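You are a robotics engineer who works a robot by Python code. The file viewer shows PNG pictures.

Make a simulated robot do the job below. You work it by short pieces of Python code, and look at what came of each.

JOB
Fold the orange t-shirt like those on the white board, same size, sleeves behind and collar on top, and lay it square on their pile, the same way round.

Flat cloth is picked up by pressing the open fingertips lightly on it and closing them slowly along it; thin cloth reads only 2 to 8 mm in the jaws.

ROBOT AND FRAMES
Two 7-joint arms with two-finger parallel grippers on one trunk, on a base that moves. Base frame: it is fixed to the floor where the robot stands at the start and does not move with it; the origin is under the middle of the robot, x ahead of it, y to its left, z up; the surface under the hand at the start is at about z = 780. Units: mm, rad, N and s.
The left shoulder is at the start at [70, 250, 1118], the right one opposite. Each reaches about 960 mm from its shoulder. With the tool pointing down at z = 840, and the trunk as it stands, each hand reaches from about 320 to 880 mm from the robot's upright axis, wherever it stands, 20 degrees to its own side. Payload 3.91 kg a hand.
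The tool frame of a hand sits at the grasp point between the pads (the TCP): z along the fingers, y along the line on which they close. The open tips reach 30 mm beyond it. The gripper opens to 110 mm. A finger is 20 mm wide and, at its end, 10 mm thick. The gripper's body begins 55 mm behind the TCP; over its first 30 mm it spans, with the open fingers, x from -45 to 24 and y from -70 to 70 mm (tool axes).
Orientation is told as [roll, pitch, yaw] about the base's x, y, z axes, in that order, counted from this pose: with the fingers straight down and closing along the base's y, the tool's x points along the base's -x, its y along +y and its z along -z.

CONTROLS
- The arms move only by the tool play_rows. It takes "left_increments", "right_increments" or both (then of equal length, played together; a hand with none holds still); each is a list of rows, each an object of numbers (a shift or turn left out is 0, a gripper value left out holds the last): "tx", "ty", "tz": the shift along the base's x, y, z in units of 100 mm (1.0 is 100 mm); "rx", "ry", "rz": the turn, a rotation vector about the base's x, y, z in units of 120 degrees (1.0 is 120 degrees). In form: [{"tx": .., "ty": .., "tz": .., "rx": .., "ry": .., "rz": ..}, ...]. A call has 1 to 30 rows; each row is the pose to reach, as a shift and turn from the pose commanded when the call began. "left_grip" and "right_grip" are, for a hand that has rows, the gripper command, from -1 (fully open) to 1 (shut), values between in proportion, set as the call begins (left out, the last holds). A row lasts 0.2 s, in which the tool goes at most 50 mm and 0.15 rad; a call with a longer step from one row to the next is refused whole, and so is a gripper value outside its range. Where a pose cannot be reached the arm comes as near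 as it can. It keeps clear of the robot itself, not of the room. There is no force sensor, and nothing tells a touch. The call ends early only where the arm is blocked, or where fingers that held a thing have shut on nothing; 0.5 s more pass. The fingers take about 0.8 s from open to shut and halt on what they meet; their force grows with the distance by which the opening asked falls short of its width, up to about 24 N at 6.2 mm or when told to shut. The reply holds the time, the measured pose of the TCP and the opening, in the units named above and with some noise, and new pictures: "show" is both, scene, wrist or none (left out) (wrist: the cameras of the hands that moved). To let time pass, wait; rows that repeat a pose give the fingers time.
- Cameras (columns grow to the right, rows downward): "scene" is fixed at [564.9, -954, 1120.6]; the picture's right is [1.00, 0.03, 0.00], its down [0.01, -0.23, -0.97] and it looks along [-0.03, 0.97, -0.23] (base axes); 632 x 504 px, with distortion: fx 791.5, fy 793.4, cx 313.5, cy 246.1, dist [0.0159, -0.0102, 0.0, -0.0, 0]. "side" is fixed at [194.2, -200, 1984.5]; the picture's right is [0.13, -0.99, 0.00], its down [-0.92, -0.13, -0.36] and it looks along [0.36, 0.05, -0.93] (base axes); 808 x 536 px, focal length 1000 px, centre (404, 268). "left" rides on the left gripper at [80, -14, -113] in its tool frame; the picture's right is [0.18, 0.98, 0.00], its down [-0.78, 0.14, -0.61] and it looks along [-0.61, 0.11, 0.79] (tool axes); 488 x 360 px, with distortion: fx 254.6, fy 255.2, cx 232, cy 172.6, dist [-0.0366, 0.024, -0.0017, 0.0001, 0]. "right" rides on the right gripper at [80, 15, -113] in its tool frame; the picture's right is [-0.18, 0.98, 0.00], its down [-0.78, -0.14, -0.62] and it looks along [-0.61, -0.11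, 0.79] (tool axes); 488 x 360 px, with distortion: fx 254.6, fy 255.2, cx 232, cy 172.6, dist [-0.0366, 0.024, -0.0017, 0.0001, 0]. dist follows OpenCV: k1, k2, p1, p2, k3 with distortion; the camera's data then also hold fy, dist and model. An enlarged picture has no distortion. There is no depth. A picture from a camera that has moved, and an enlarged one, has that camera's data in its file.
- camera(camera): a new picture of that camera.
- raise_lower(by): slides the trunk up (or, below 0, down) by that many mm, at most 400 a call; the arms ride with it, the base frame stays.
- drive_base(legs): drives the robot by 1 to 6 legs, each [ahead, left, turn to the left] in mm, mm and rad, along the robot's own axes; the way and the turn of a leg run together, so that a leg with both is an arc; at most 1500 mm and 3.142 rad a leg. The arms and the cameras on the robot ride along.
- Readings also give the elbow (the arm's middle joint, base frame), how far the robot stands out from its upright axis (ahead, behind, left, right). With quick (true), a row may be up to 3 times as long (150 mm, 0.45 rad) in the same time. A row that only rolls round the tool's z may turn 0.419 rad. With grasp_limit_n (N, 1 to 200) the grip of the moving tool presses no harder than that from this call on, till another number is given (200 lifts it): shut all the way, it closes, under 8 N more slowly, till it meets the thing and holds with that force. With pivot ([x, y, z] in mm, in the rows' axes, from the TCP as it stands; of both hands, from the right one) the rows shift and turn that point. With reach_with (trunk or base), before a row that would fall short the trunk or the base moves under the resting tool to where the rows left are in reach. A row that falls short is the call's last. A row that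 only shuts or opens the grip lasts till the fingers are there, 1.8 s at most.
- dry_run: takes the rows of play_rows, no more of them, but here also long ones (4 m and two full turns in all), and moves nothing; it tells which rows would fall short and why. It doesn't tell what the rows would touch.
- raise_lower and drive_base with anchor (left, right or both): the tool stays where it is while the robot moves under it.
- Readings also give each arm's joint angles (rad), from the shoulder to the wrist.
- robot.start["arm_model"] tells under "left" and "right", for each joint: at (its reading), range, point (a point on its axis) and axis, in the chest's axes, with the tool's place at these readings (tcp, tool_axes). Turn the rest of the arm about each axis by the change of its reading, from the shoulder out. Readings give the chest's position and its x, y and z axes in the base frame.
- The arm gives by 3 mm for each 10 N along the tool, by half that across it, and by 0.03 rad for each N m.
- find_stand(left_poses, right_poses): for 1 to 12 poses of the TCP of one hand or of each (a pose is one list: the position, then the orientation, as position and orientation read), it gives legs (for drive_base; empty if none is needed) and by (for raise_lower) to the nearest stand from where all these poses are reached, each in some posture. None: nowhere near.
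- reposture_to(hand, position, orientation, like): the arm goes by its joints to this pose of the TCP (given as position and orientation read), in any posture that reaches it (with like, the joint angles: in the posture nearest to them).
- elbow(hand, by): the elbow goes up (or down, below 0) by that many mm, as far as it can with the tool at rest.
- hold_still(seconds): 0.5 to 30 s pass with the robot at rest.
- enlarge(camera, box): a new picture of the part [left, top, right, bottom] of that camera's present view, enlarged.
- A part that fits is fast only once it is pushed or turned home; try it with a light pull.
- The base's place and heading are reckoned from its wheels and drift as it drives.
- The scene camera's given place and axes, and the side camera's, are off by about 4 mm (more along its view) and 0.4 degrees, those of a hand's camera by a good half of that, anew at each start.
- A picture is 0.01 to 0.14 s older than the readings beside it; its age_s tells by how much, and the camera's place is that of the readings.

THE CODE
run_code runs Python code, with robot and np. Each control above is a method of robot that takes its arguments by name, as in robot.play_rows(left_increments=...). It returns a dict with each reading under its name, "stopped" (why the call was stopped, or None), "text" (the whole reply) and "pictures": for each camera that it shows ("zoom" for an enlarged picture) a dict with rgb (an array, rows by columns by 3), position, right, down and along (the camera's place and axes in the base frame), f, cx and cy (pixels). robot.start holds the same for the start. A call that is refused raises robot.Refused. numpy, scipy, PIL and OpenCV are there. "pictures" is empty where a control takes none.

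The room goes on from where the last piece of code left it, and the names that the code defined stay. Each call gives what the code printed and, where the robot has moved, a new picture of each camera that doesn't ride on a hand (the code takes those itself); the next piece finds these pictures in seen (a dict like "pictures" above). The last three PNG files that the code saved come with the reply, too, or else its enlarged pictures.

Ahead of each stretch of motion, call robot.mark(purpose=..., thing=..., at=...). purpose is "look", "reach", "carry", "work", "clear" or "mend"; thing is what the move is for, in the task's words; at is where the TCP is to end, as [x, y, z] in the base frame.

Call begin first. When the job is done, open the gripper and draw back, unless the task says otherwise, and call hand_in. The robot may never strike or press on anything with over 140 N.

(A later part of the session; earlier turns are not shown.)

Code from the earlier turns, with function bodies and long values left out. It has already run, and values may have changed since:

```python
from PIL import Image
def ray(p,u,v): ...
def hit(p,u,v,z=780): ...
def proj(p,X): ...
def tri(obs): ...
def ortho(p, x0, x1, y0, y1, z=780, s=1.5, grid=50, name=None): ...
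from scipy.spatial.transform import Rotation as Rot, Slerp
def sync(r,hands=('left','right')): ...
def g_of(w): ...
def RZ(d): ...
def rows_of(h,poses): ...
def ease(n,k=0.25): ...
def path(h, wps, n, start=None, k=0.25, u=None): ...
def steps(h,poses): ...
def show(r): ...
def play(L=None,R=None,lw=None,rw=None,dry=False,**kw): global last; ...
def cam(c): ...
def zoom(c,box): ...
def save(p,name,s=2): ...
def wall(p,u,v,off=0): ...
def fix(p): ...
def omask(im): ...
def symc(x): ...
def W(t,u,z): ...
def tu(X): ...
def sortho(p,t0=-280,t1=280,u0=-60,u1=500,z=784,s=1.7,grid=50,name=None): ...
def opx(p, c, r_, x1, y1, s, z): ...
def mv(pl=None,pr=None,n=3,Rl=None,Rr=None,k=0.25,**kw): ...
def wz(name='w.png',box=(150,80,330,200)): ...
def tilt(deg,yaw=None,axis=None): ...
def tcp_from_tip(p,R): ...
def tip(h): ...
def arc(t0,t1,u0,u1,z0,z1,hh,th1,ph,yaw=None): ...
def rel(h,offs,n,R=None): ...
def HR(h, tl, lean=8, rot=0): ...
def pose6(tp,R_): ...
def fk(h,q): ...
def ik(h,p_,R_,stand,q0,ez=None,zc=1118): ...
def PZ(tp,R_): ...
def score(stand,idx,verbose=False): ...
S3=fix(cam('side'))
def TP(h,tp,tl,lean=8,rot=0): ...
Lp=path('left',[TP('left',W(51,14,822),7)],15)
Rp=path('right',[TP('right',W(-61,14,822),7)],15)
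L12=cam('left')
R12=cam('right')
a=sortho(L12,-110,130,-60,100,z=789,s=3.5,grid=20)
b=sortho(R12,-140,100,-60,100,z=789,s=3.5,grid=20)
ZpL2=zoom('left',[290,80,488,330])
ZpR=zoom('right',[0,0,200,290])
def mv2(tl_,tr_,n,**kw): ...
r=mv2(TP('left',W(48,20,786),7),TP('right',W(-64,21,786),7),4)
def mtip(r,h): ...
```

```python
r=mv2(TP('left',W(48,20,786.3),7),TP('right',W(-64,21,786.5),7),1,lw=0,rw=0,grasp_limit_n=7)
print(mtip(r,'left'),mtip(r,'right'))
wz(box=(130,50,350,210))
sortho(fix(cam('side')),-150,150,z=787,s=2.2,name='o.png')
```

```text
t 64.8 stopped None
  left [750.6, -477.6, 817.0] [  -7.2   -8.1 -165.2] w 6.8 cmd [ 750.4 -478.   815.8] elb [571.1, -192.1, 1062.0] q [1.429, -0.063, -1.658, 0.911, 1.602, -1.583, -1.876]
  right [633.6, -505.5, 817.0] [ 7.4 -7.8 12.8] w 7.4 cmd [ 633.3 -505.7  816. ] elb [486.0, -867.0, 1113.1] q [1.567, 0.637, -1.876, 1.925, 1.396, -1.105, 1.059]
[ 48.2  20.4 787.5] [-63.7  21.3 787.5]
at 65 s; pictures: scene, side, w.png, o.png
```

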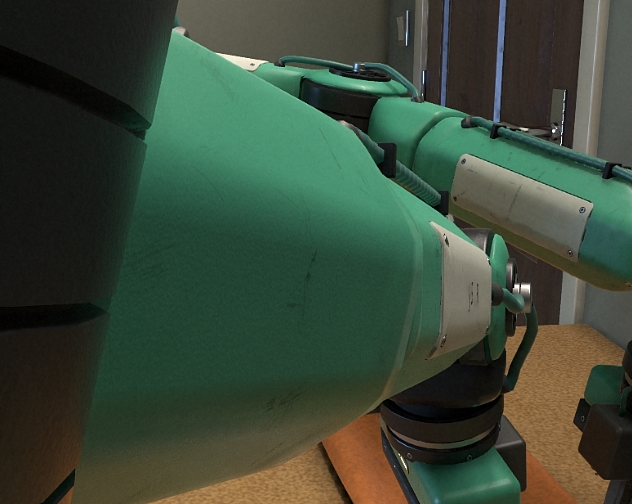

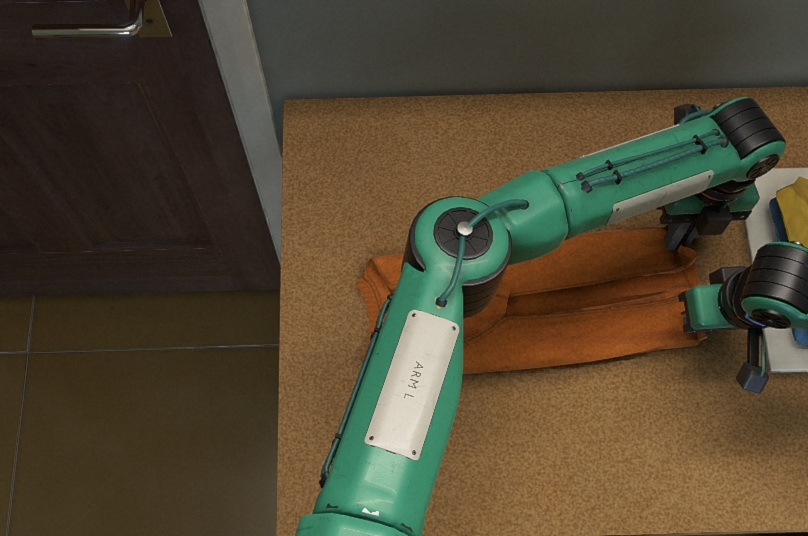

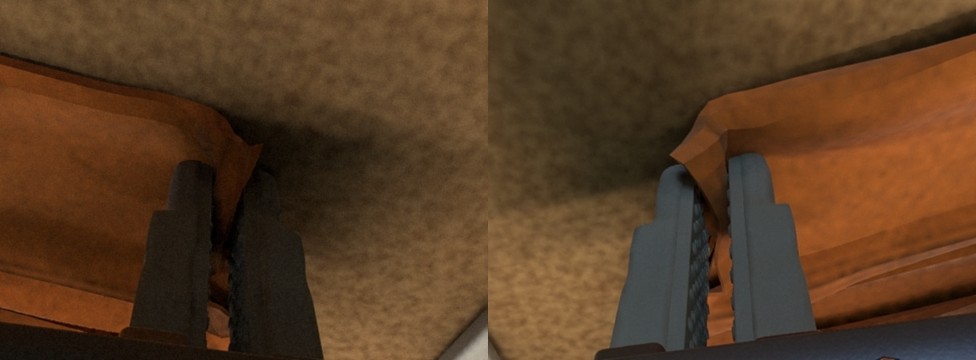

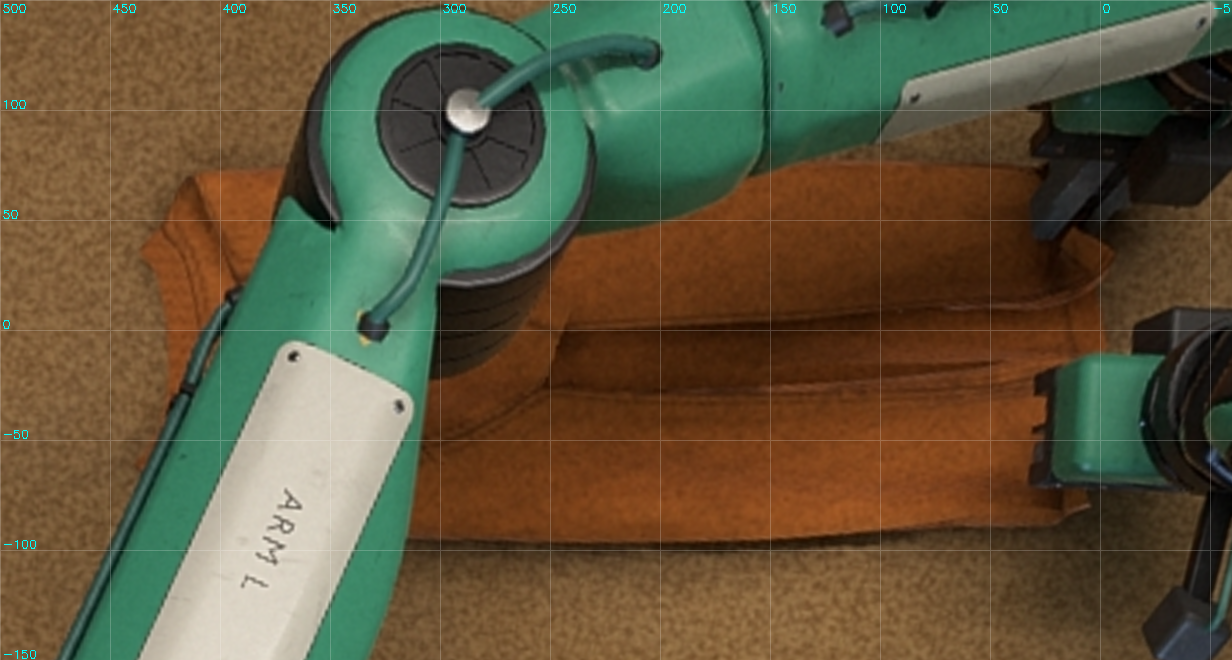

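```python
def harc(h,t0,t1,u0,u1,z0,z1,hh,tl0,tl1,ph):
    out=[]
    for a in ph:
        c=(1-np.cos(np.pi*a))/2; f=0.55*c+0.45*a
        out.append(TP(h,W(t0+(t1-t0)*f,u0+(u1-u0)*f,z0+(z1-z0)*a+hh*np.sin(np.pi*a)),tl0+(tl1-tl0)*a))
    return out
ph=ease(24,k=0.2)
Lp=harc('left',48,41,20,396,787,809,145,7,11,ph);Rp=harc('right',-64,-71,21,397,787,812,145,7,11,ph)
r=play(L=Lp,R=Rp,dry=True)
if 'every row' in r['text']:
    robot.mark(purpose='work',thing='orange t-shirt, fold the hem up to the collar',at=Lp[-1][0].tolist())
    r=play(L=Lp,R=Rp,lw=0,rw=0,grasp_limit_n=200)
    L13=cam('left');R13=cam('right')
    Image.fromarray(np.hstack([L13['rgb'],R13['rgb']])).save('w.png')
    sortho(fix(cam('side')),-150,150,z=795,s=2.2,name='o.png')
    a=sortho(L13,-110,110,300,480,z=790,s=3.2,grid=20);b=sortho(R13,-140,80,300,480,z=790,s=3.2,grid=20)
    Image.fromarray(np.hstack([a,b])).save('o2.png')
```

```text
{'left': (np.float64(26.1), 0.003), 'right': (np.float64(26.3), 0.003)}
every row is in reach
t 70.7 stopped None
  left [654.3, -116.9, 837.9] [ -11.2   -8.  -164.7] w 5.3 cmd [ 654.4 -116.5  838.2] elb [467.0, 143.9, 1094.8] q [1.501, 0.848, -1.719, 1.785, 1.548, -1.614, -1.908]
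  right [537.4, -144.6, 841.1] [11.  -7.7 12.1] w 4.0 cmd [ 537.3 -144.2  841.2] elb [552.0, -543.9, 1123.0] q [1.599, -0.209, -1.826, 1.559, 1.463, -1.112, 1.55]
at 71 s; pictures: scene, side, w.png, o.png, o2.png
```

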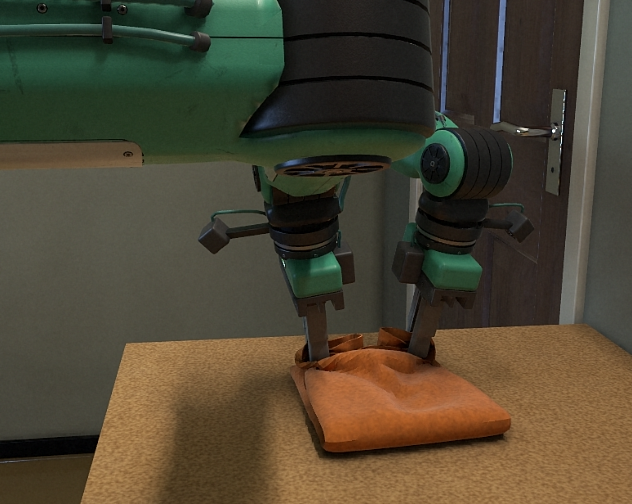

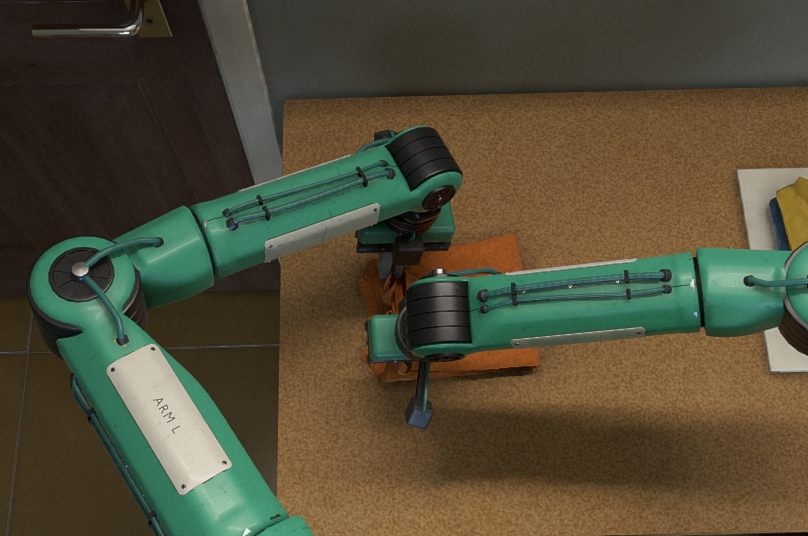

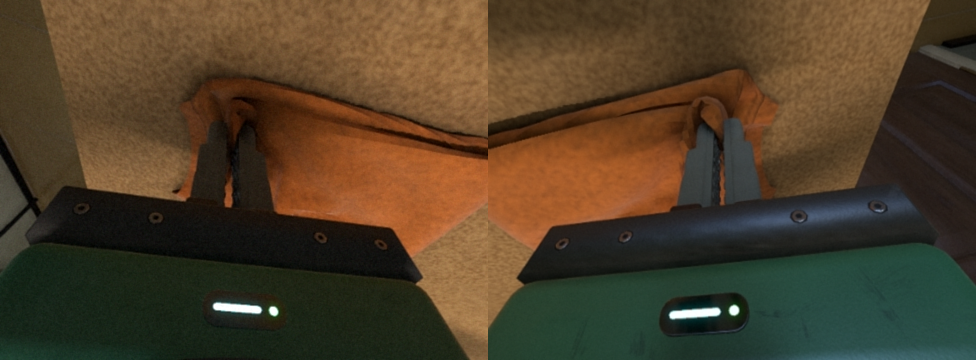

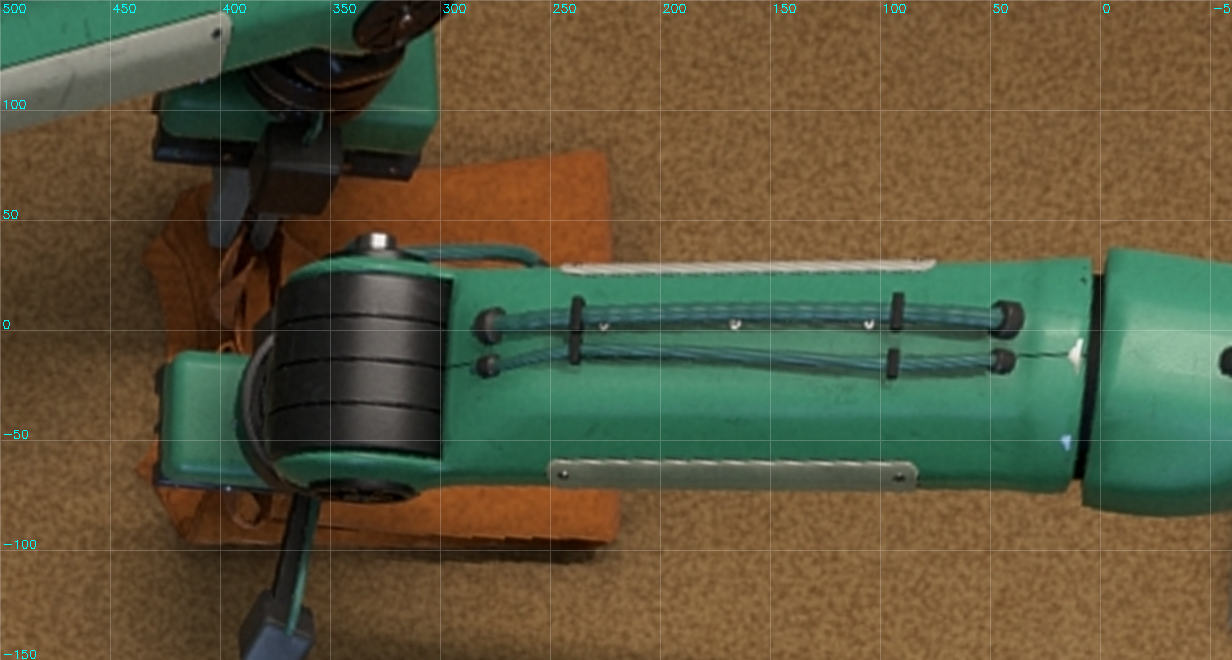

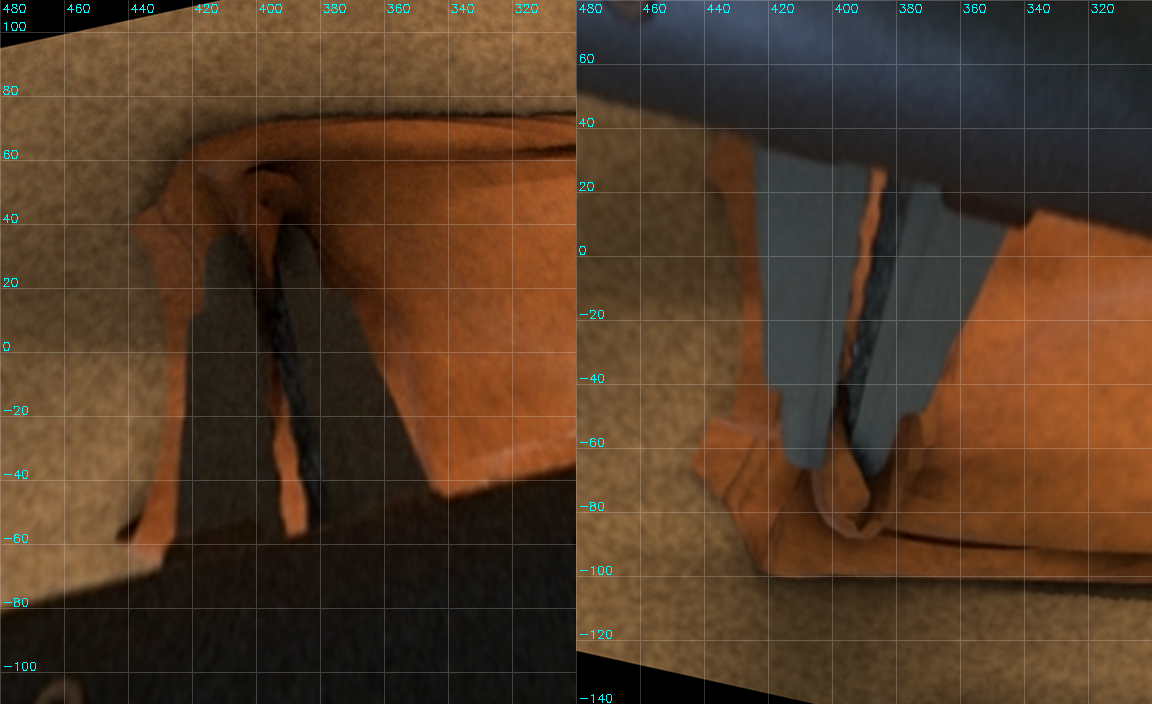

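```python
Zs13=zoom('scene',[280,310,520,470]);save(Zs13,'z.png',2)
a=zoom('left',[150,50,400,230]);b=zoom('right',[60,50,310,230])
Image.fromarray(np.hstack([a['rgb'],b['rgb']])).resize((1464,540),Image.LANCZOS).save('w.png')
save(zoom('side',[340,220,560,390]),'z2.png',1.4)
```

```text
at 71 s; pictures: z.png, w.png, z2.png
```

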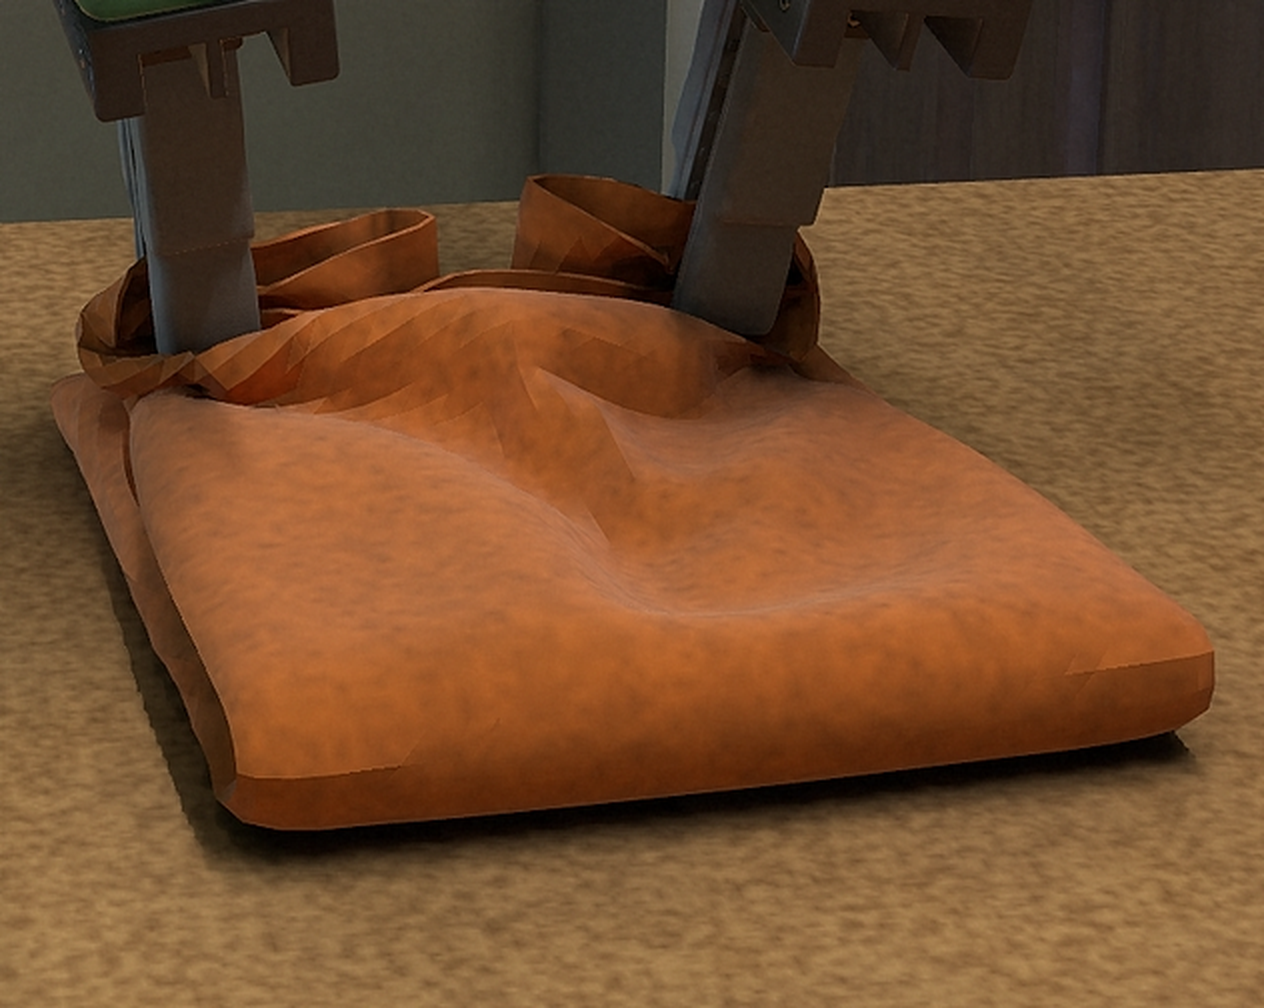

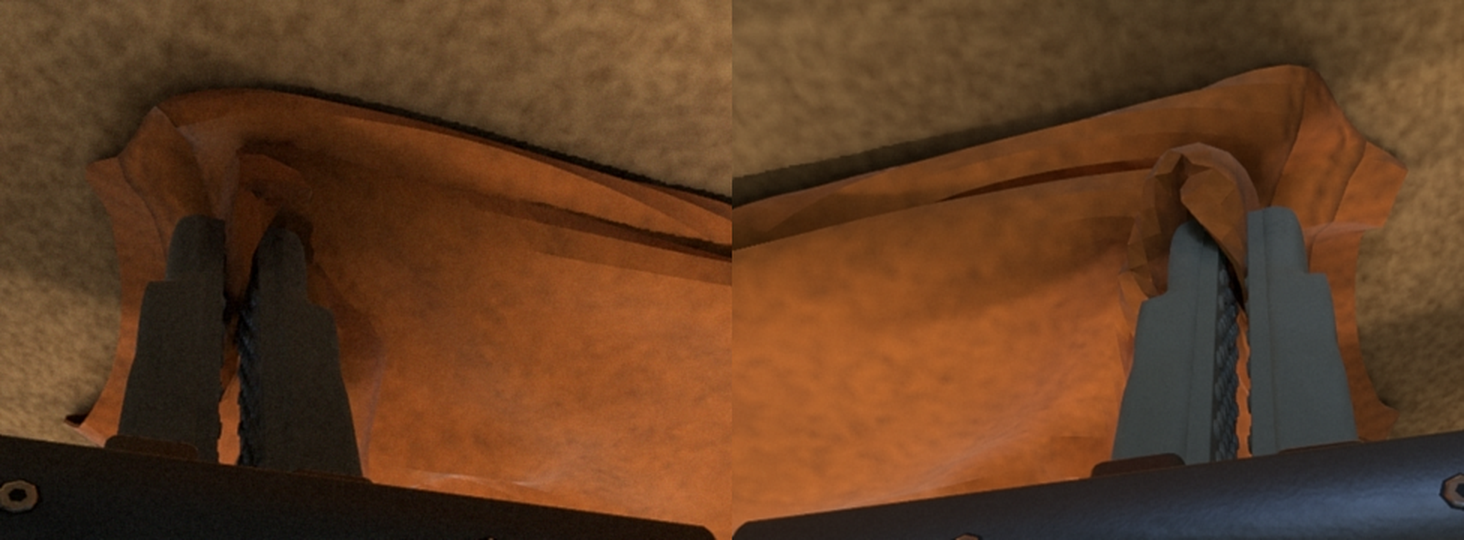

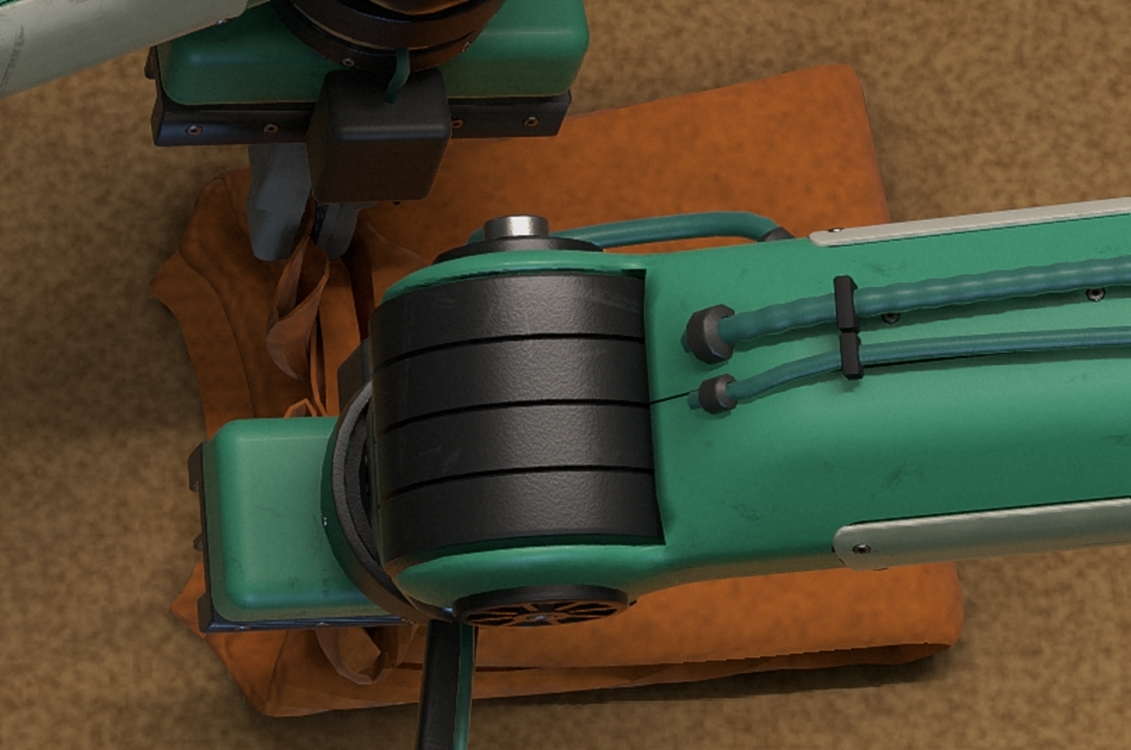

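```python
robot.mark(purpose='clear',thing='orange t-shirt, hem',at=TP('left',W(44,425,862),11)[0].tolist())
r=mv2(TP('left',W(41,397,808),11),TP('right',W(-71,398,810),11),1,lw=16,rw=16)
Lp=path('left',[TP('left',W(42,432,807),12),TP('left',W(44,425,862),10)],8)
Rp=path('right',[TP('right',W(-72,432,809),12),TP('right',W(-72,425,862),10)],8)
r=play(L=Lp,R=Rp,dry=True)
r=play(L=Lp,R=Rp)
Zs14=zoom('scene',[280,310,520,470]);save(Zs14,'z.png',2)
L14=cam('left');R14=cam('right')
Image.fromarray(np.hstack([L14['rgb'],R14['rgb']])).resize((1464,540),Image.LANCZOS).save('w.png')
sortho(fix(cam('side')),-150,150,z=795,s=2.2,name='o.png')
```

```text
t 71.5 stopped None
  left [654.3, -115.5, 836.5] [ -11.1   -8.1 -164.7] w 16.1 cmd [ 654.2 -115.5  837.2] elb [467.0, 144.9, 1095.0] q [1.499, 0.85, -1.719, 1.784, 1.546, -1.613, -1.911]
  right [537.7, -144.0, 839.2] [11.  -7.6 12.1] w 16.1 cmd [ 537.1 -143.2  839.2] elb [551.0, -543.0, 1122.0] q [1.593, -0.213, -1.827, 1.553, 1.463, -1.112, 1.548]
{'left': (np.float64(17.7), 0.009), 'right': (np.float64(17.1), 0.009)}
every row is in reach
t 73.6 stopped None
  left [650.5, -87.3, 891.2] [ -10.3   -8.  -164.9] w 16.1 cmd [650.3 -87.1 891.3] elb [444.0, 168.0, 1115.1] q [1.567, 0.934, -1.667, 1.826, 1.602, -1.695, -1.96]
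  right [529.7, -117.7, 891.4] [10.3 -7.6 12.3] w 16.1 cmd [ 529.6 -116.8  891.3] elb [544.9, -519.9, 1148.0] q [1.658, -0.269, -1.745, 1.51, 1.536, -1.192, 1.538]
at 74 s; pictures: scene, side, z.png, w.png, o.png
```

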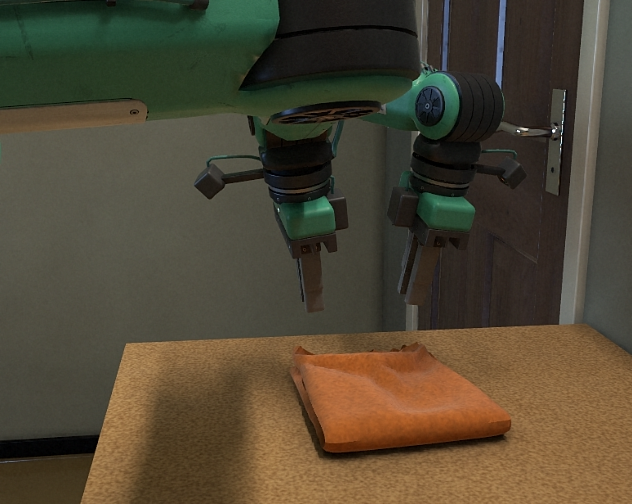

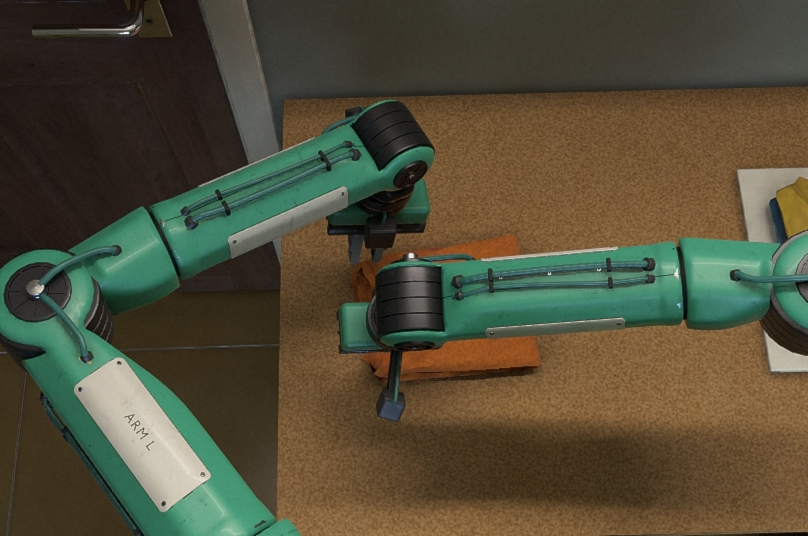

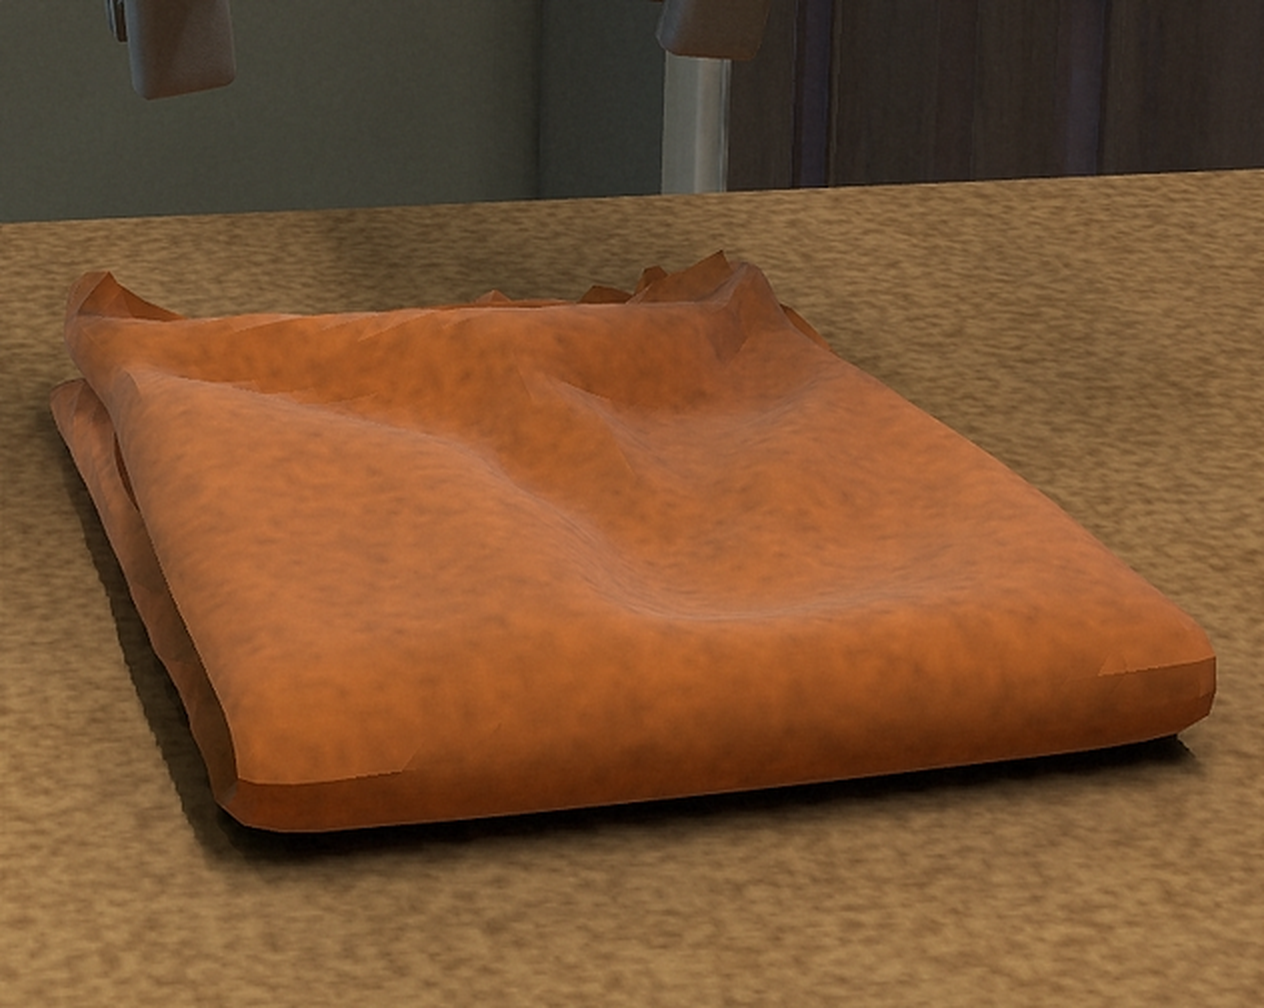

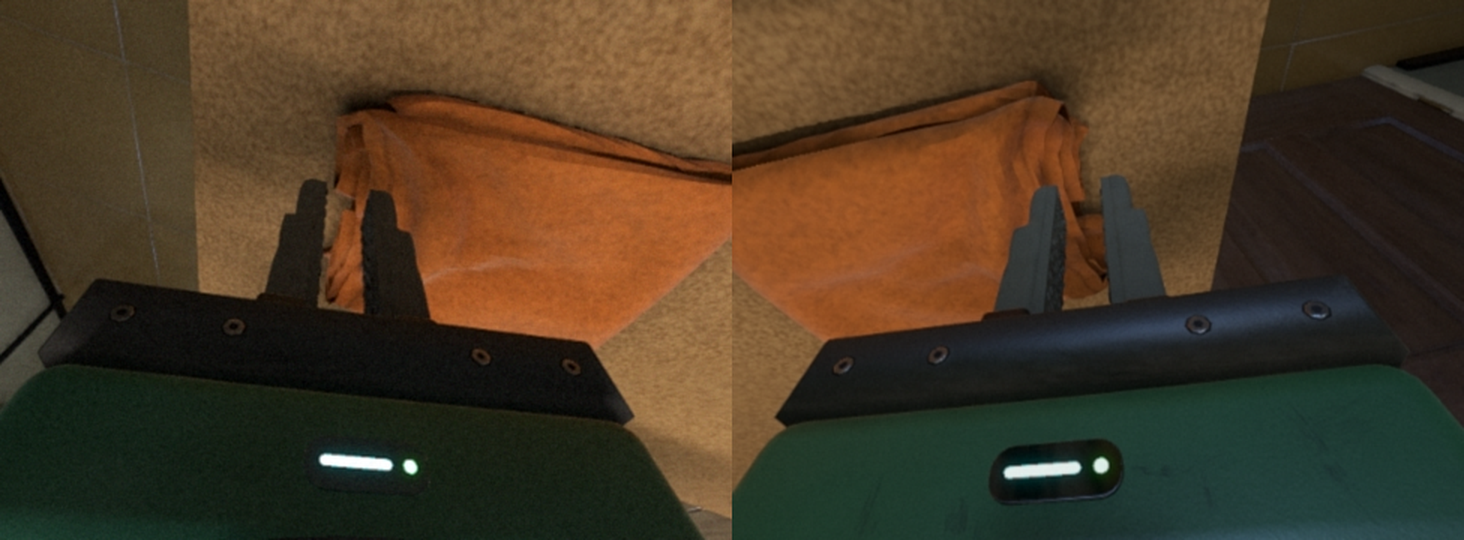

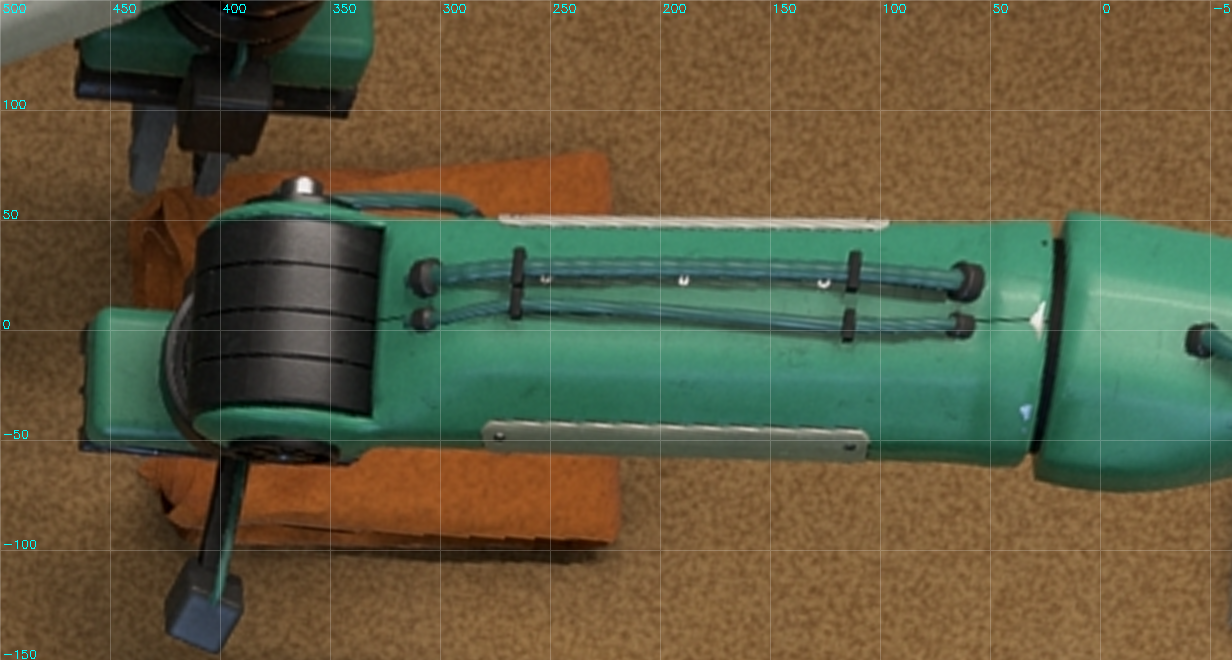

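```python
robot.mark(purpose='reach',thing='folded orange t-shirt, its folded end',at=TP('left',W(47,236,790),9)[0].tolist())
Lp=path('left',[TP('left',W(47,290,866),9),TP('left',W(47,236,838),9)],8)
Rp=path('right',[TP('right',W(-69,290,866),9),TP('right',W(-69,234,838),9)],8)
print(steps('left',Lp),steps('right',Rp))
r=play(L=Lp,R=Rp,lw=42,rw=42)
L15=cam('left');R15=cam('right')
Image.fromarray(np.hstack([L15['rgb'],R15['rgb']])).resize((1464,540),Image.LANCZOS).save('w.png')
a=sortho(L15,-100,120,170,340,z=797,s=3.2,grid=20);b=sortho(R15,-140,80,170,340,z=797,s=3.2,grid=20)
Image.fromarray(np.hstack([a,b])).save('o2.png')
S4=fix(cam('side'));sortho(S4,-150,150,z=800,s=2.2,name='o.png')
```

```text
(np.float64(30.7), 0.004) (np.float64(31.0), 0.004)
t 75.6 stopped None
  left [698.0, -270.4, 866.7] [  -9.2   -8.1 -165. ] w 42.2 cmd [ 698.2 -269.4  867.3] elb [545.9, 27.1, 1099.0] q [1.522, 0.496, -1.662, 1.567, 1.63, -1.642, -1.782]
  right [577.1, -301.8, 867.0] [ 9.  -7.7 12.5] w 42.2 cmd [ 577.9 -301.   867.3] elb [554.8, -694.9, 1150.0] q [1.663, 0.171, -1.829, 1.852, 1.471, -1.136, 1.442]
at 76 s; pictures: scene, side, w.png, o2.png, o.png
```

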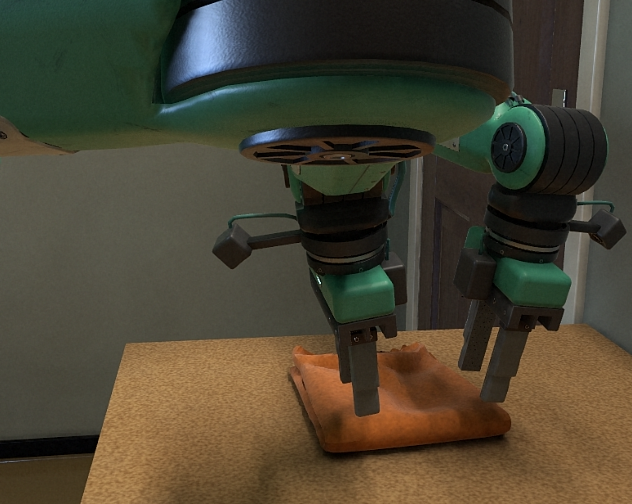

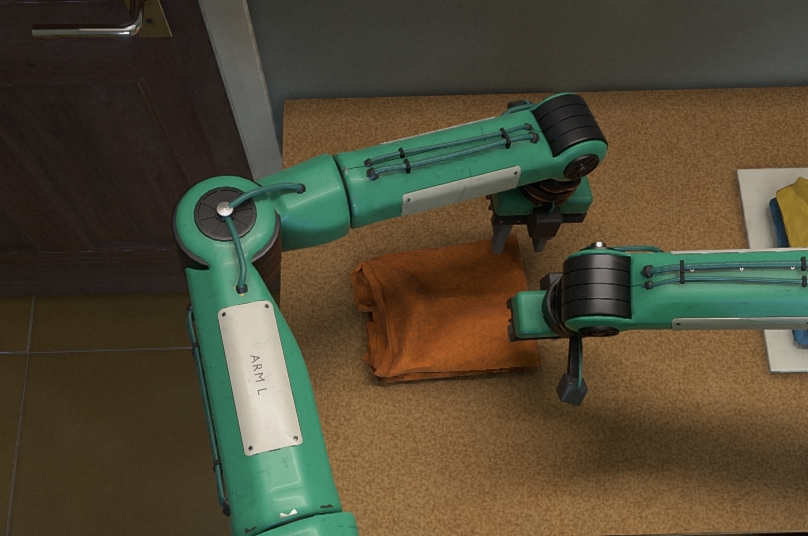

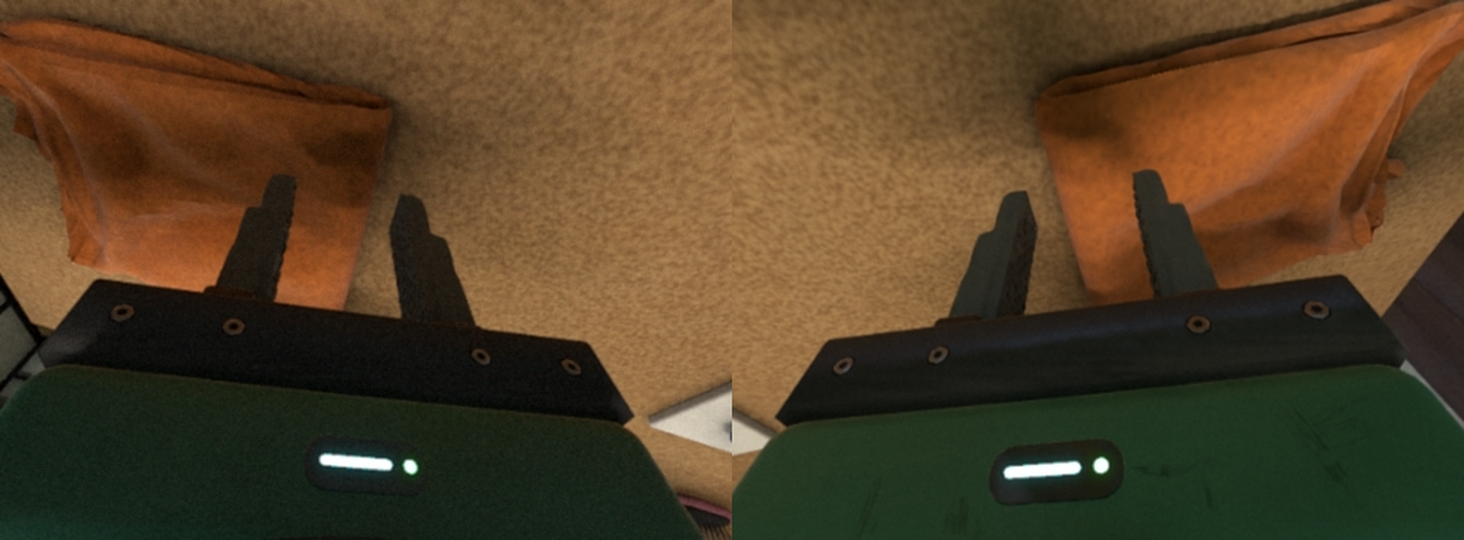

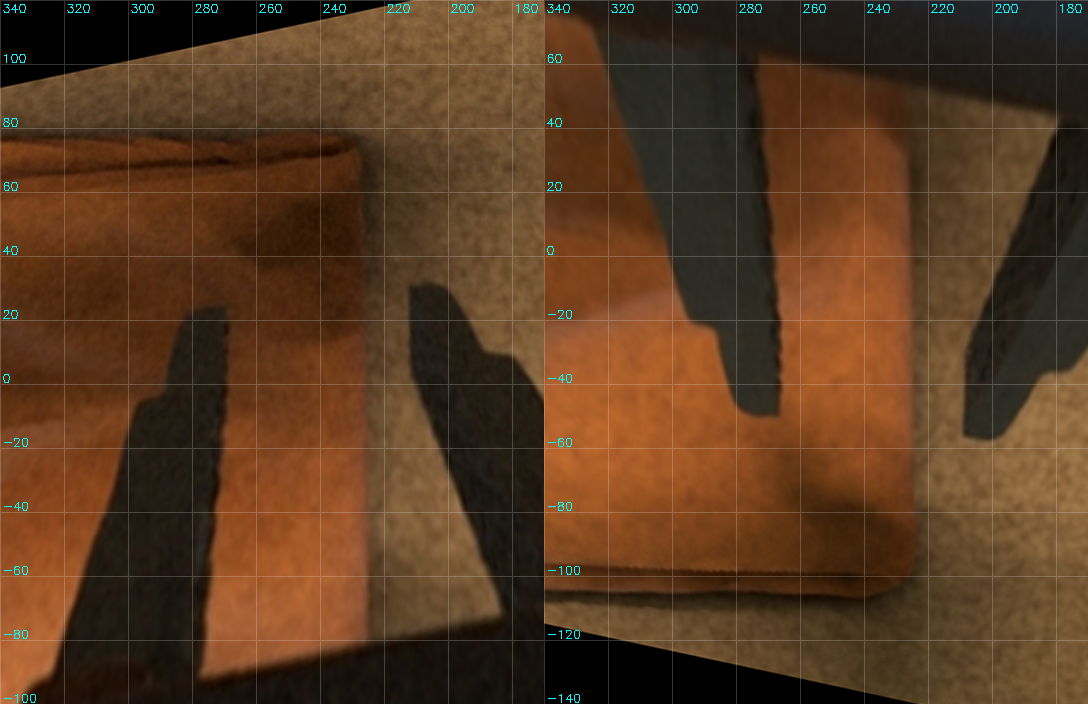

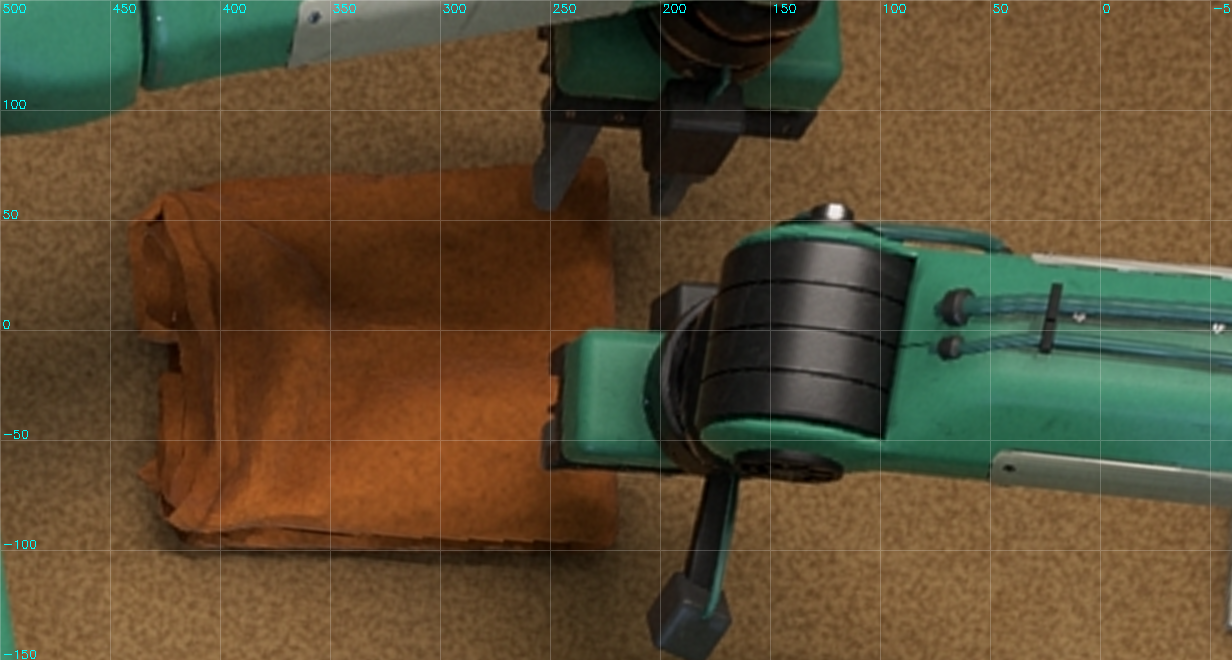

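```python
r=mv2(TP('left',W(45,238.5,788.5),9),TP('right',W(-73,235.5,788.5),9),5)
print(mtip(r,'left'),mtip(r,'right'))
a0=np.hstack([zoom('left',(130,50,350,210))['rgb'],zoom('right',(130,50,350,210))['rgb']])
zl,zr=mtip(r,'left')[2],mtip(r,'right')[2]
save(zoom('scene',[280,330,540,490]),'z.png',1.5)
Image.fromarray(a0).save('w.png')
```

```text
t 77.0 stopped None
  left [695.9, -268.5, 819.0] [  -9.2   -8.  -165. ] w 42.2 cmd [ 695.6 -267.5  817.8] elb [544.2, 25.1, 1073.1] q [1.452, 0.49, -1.684, 1.546, 1.567, -1.585, -1.792]
  right [574.2, -301.6, 818.9] [ 9.1 -7.8 12.4] w 42.2 cmd [ 573.6 -300.5  817.8] elb [557.1, -690.0, 1117.8] q [1.587, 0.157, -1.881, 1.829, 1.377, -1.094, 1.464]
[ 45.  237.5 789.7] [-72.8 234.3 789.6]
at 77 s; pictures: scene, side, z.png, w.png
```

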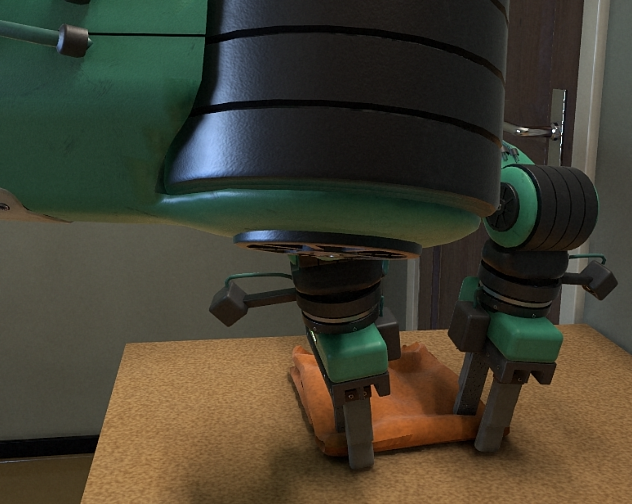

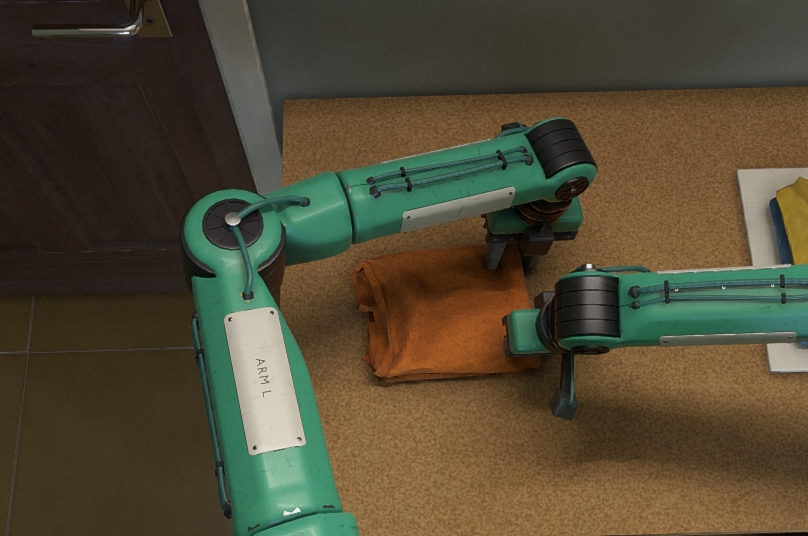

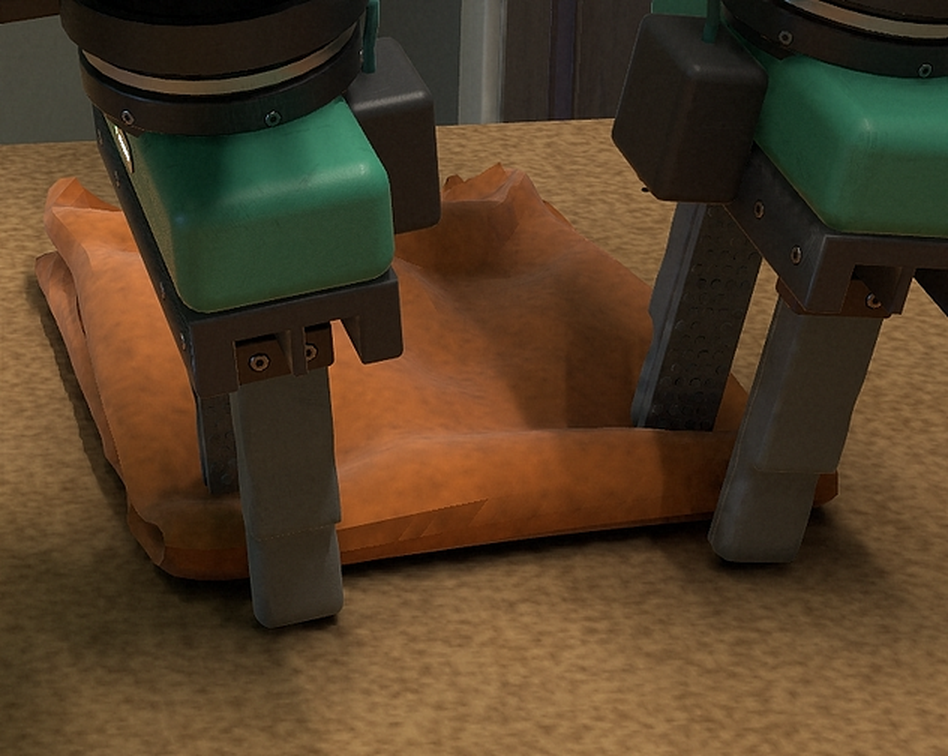

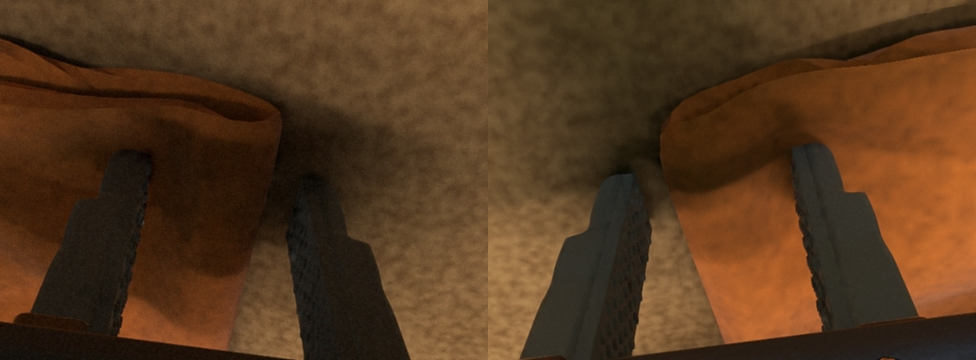

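```python
r=mv2(TP('left',W(45,238.5,788.7),9),TP('right',W(-73,235.5,788.7),9),1,lw=0,rw=0,grasp_limit_n=7)
print(mtip(r,'left'),mtip(r,'right'))
wz(box=(130,50,350,210))
save(zoom('scene',[280,330,540,490]),'z.png',1.5)
a=ortho(ZpR,560,800,-760,-540,z=828,s=3,grid=20);b=ortho(ZpL2,660,900,-760,-540,z=828,s=3,grid=20)
Image.fromarray(np.hstack([a,b])).save('o.png')
```

```text
t 80.0 stopped None
  left [695.6, -267.7, 820.7] [  -9.2   -8.1 -164.9] w 14.9 cmd [ 695.6 -267.5  818. ] elb [543.8, 26.1, 1073.1] q [1.45, 0.492, -1.681, 1.546, 1.569, -1.588, -1.792]
  right [573.4, -300.8, 819.8] [ 9.4 -7.8 12.3] w 15.5 cmd [ 573.6 -300.5  818. ] elb [557.0, -690.0, 1121.0] q [1.595, 0.157, -1.888, 1.831, 1.382, -1.08, 1.468]
[ 44.8 238.3 791.4] [-73.3 235.4 790.5]
at 80 s; pictures: scene, side, w.png, z.png, o.png
```

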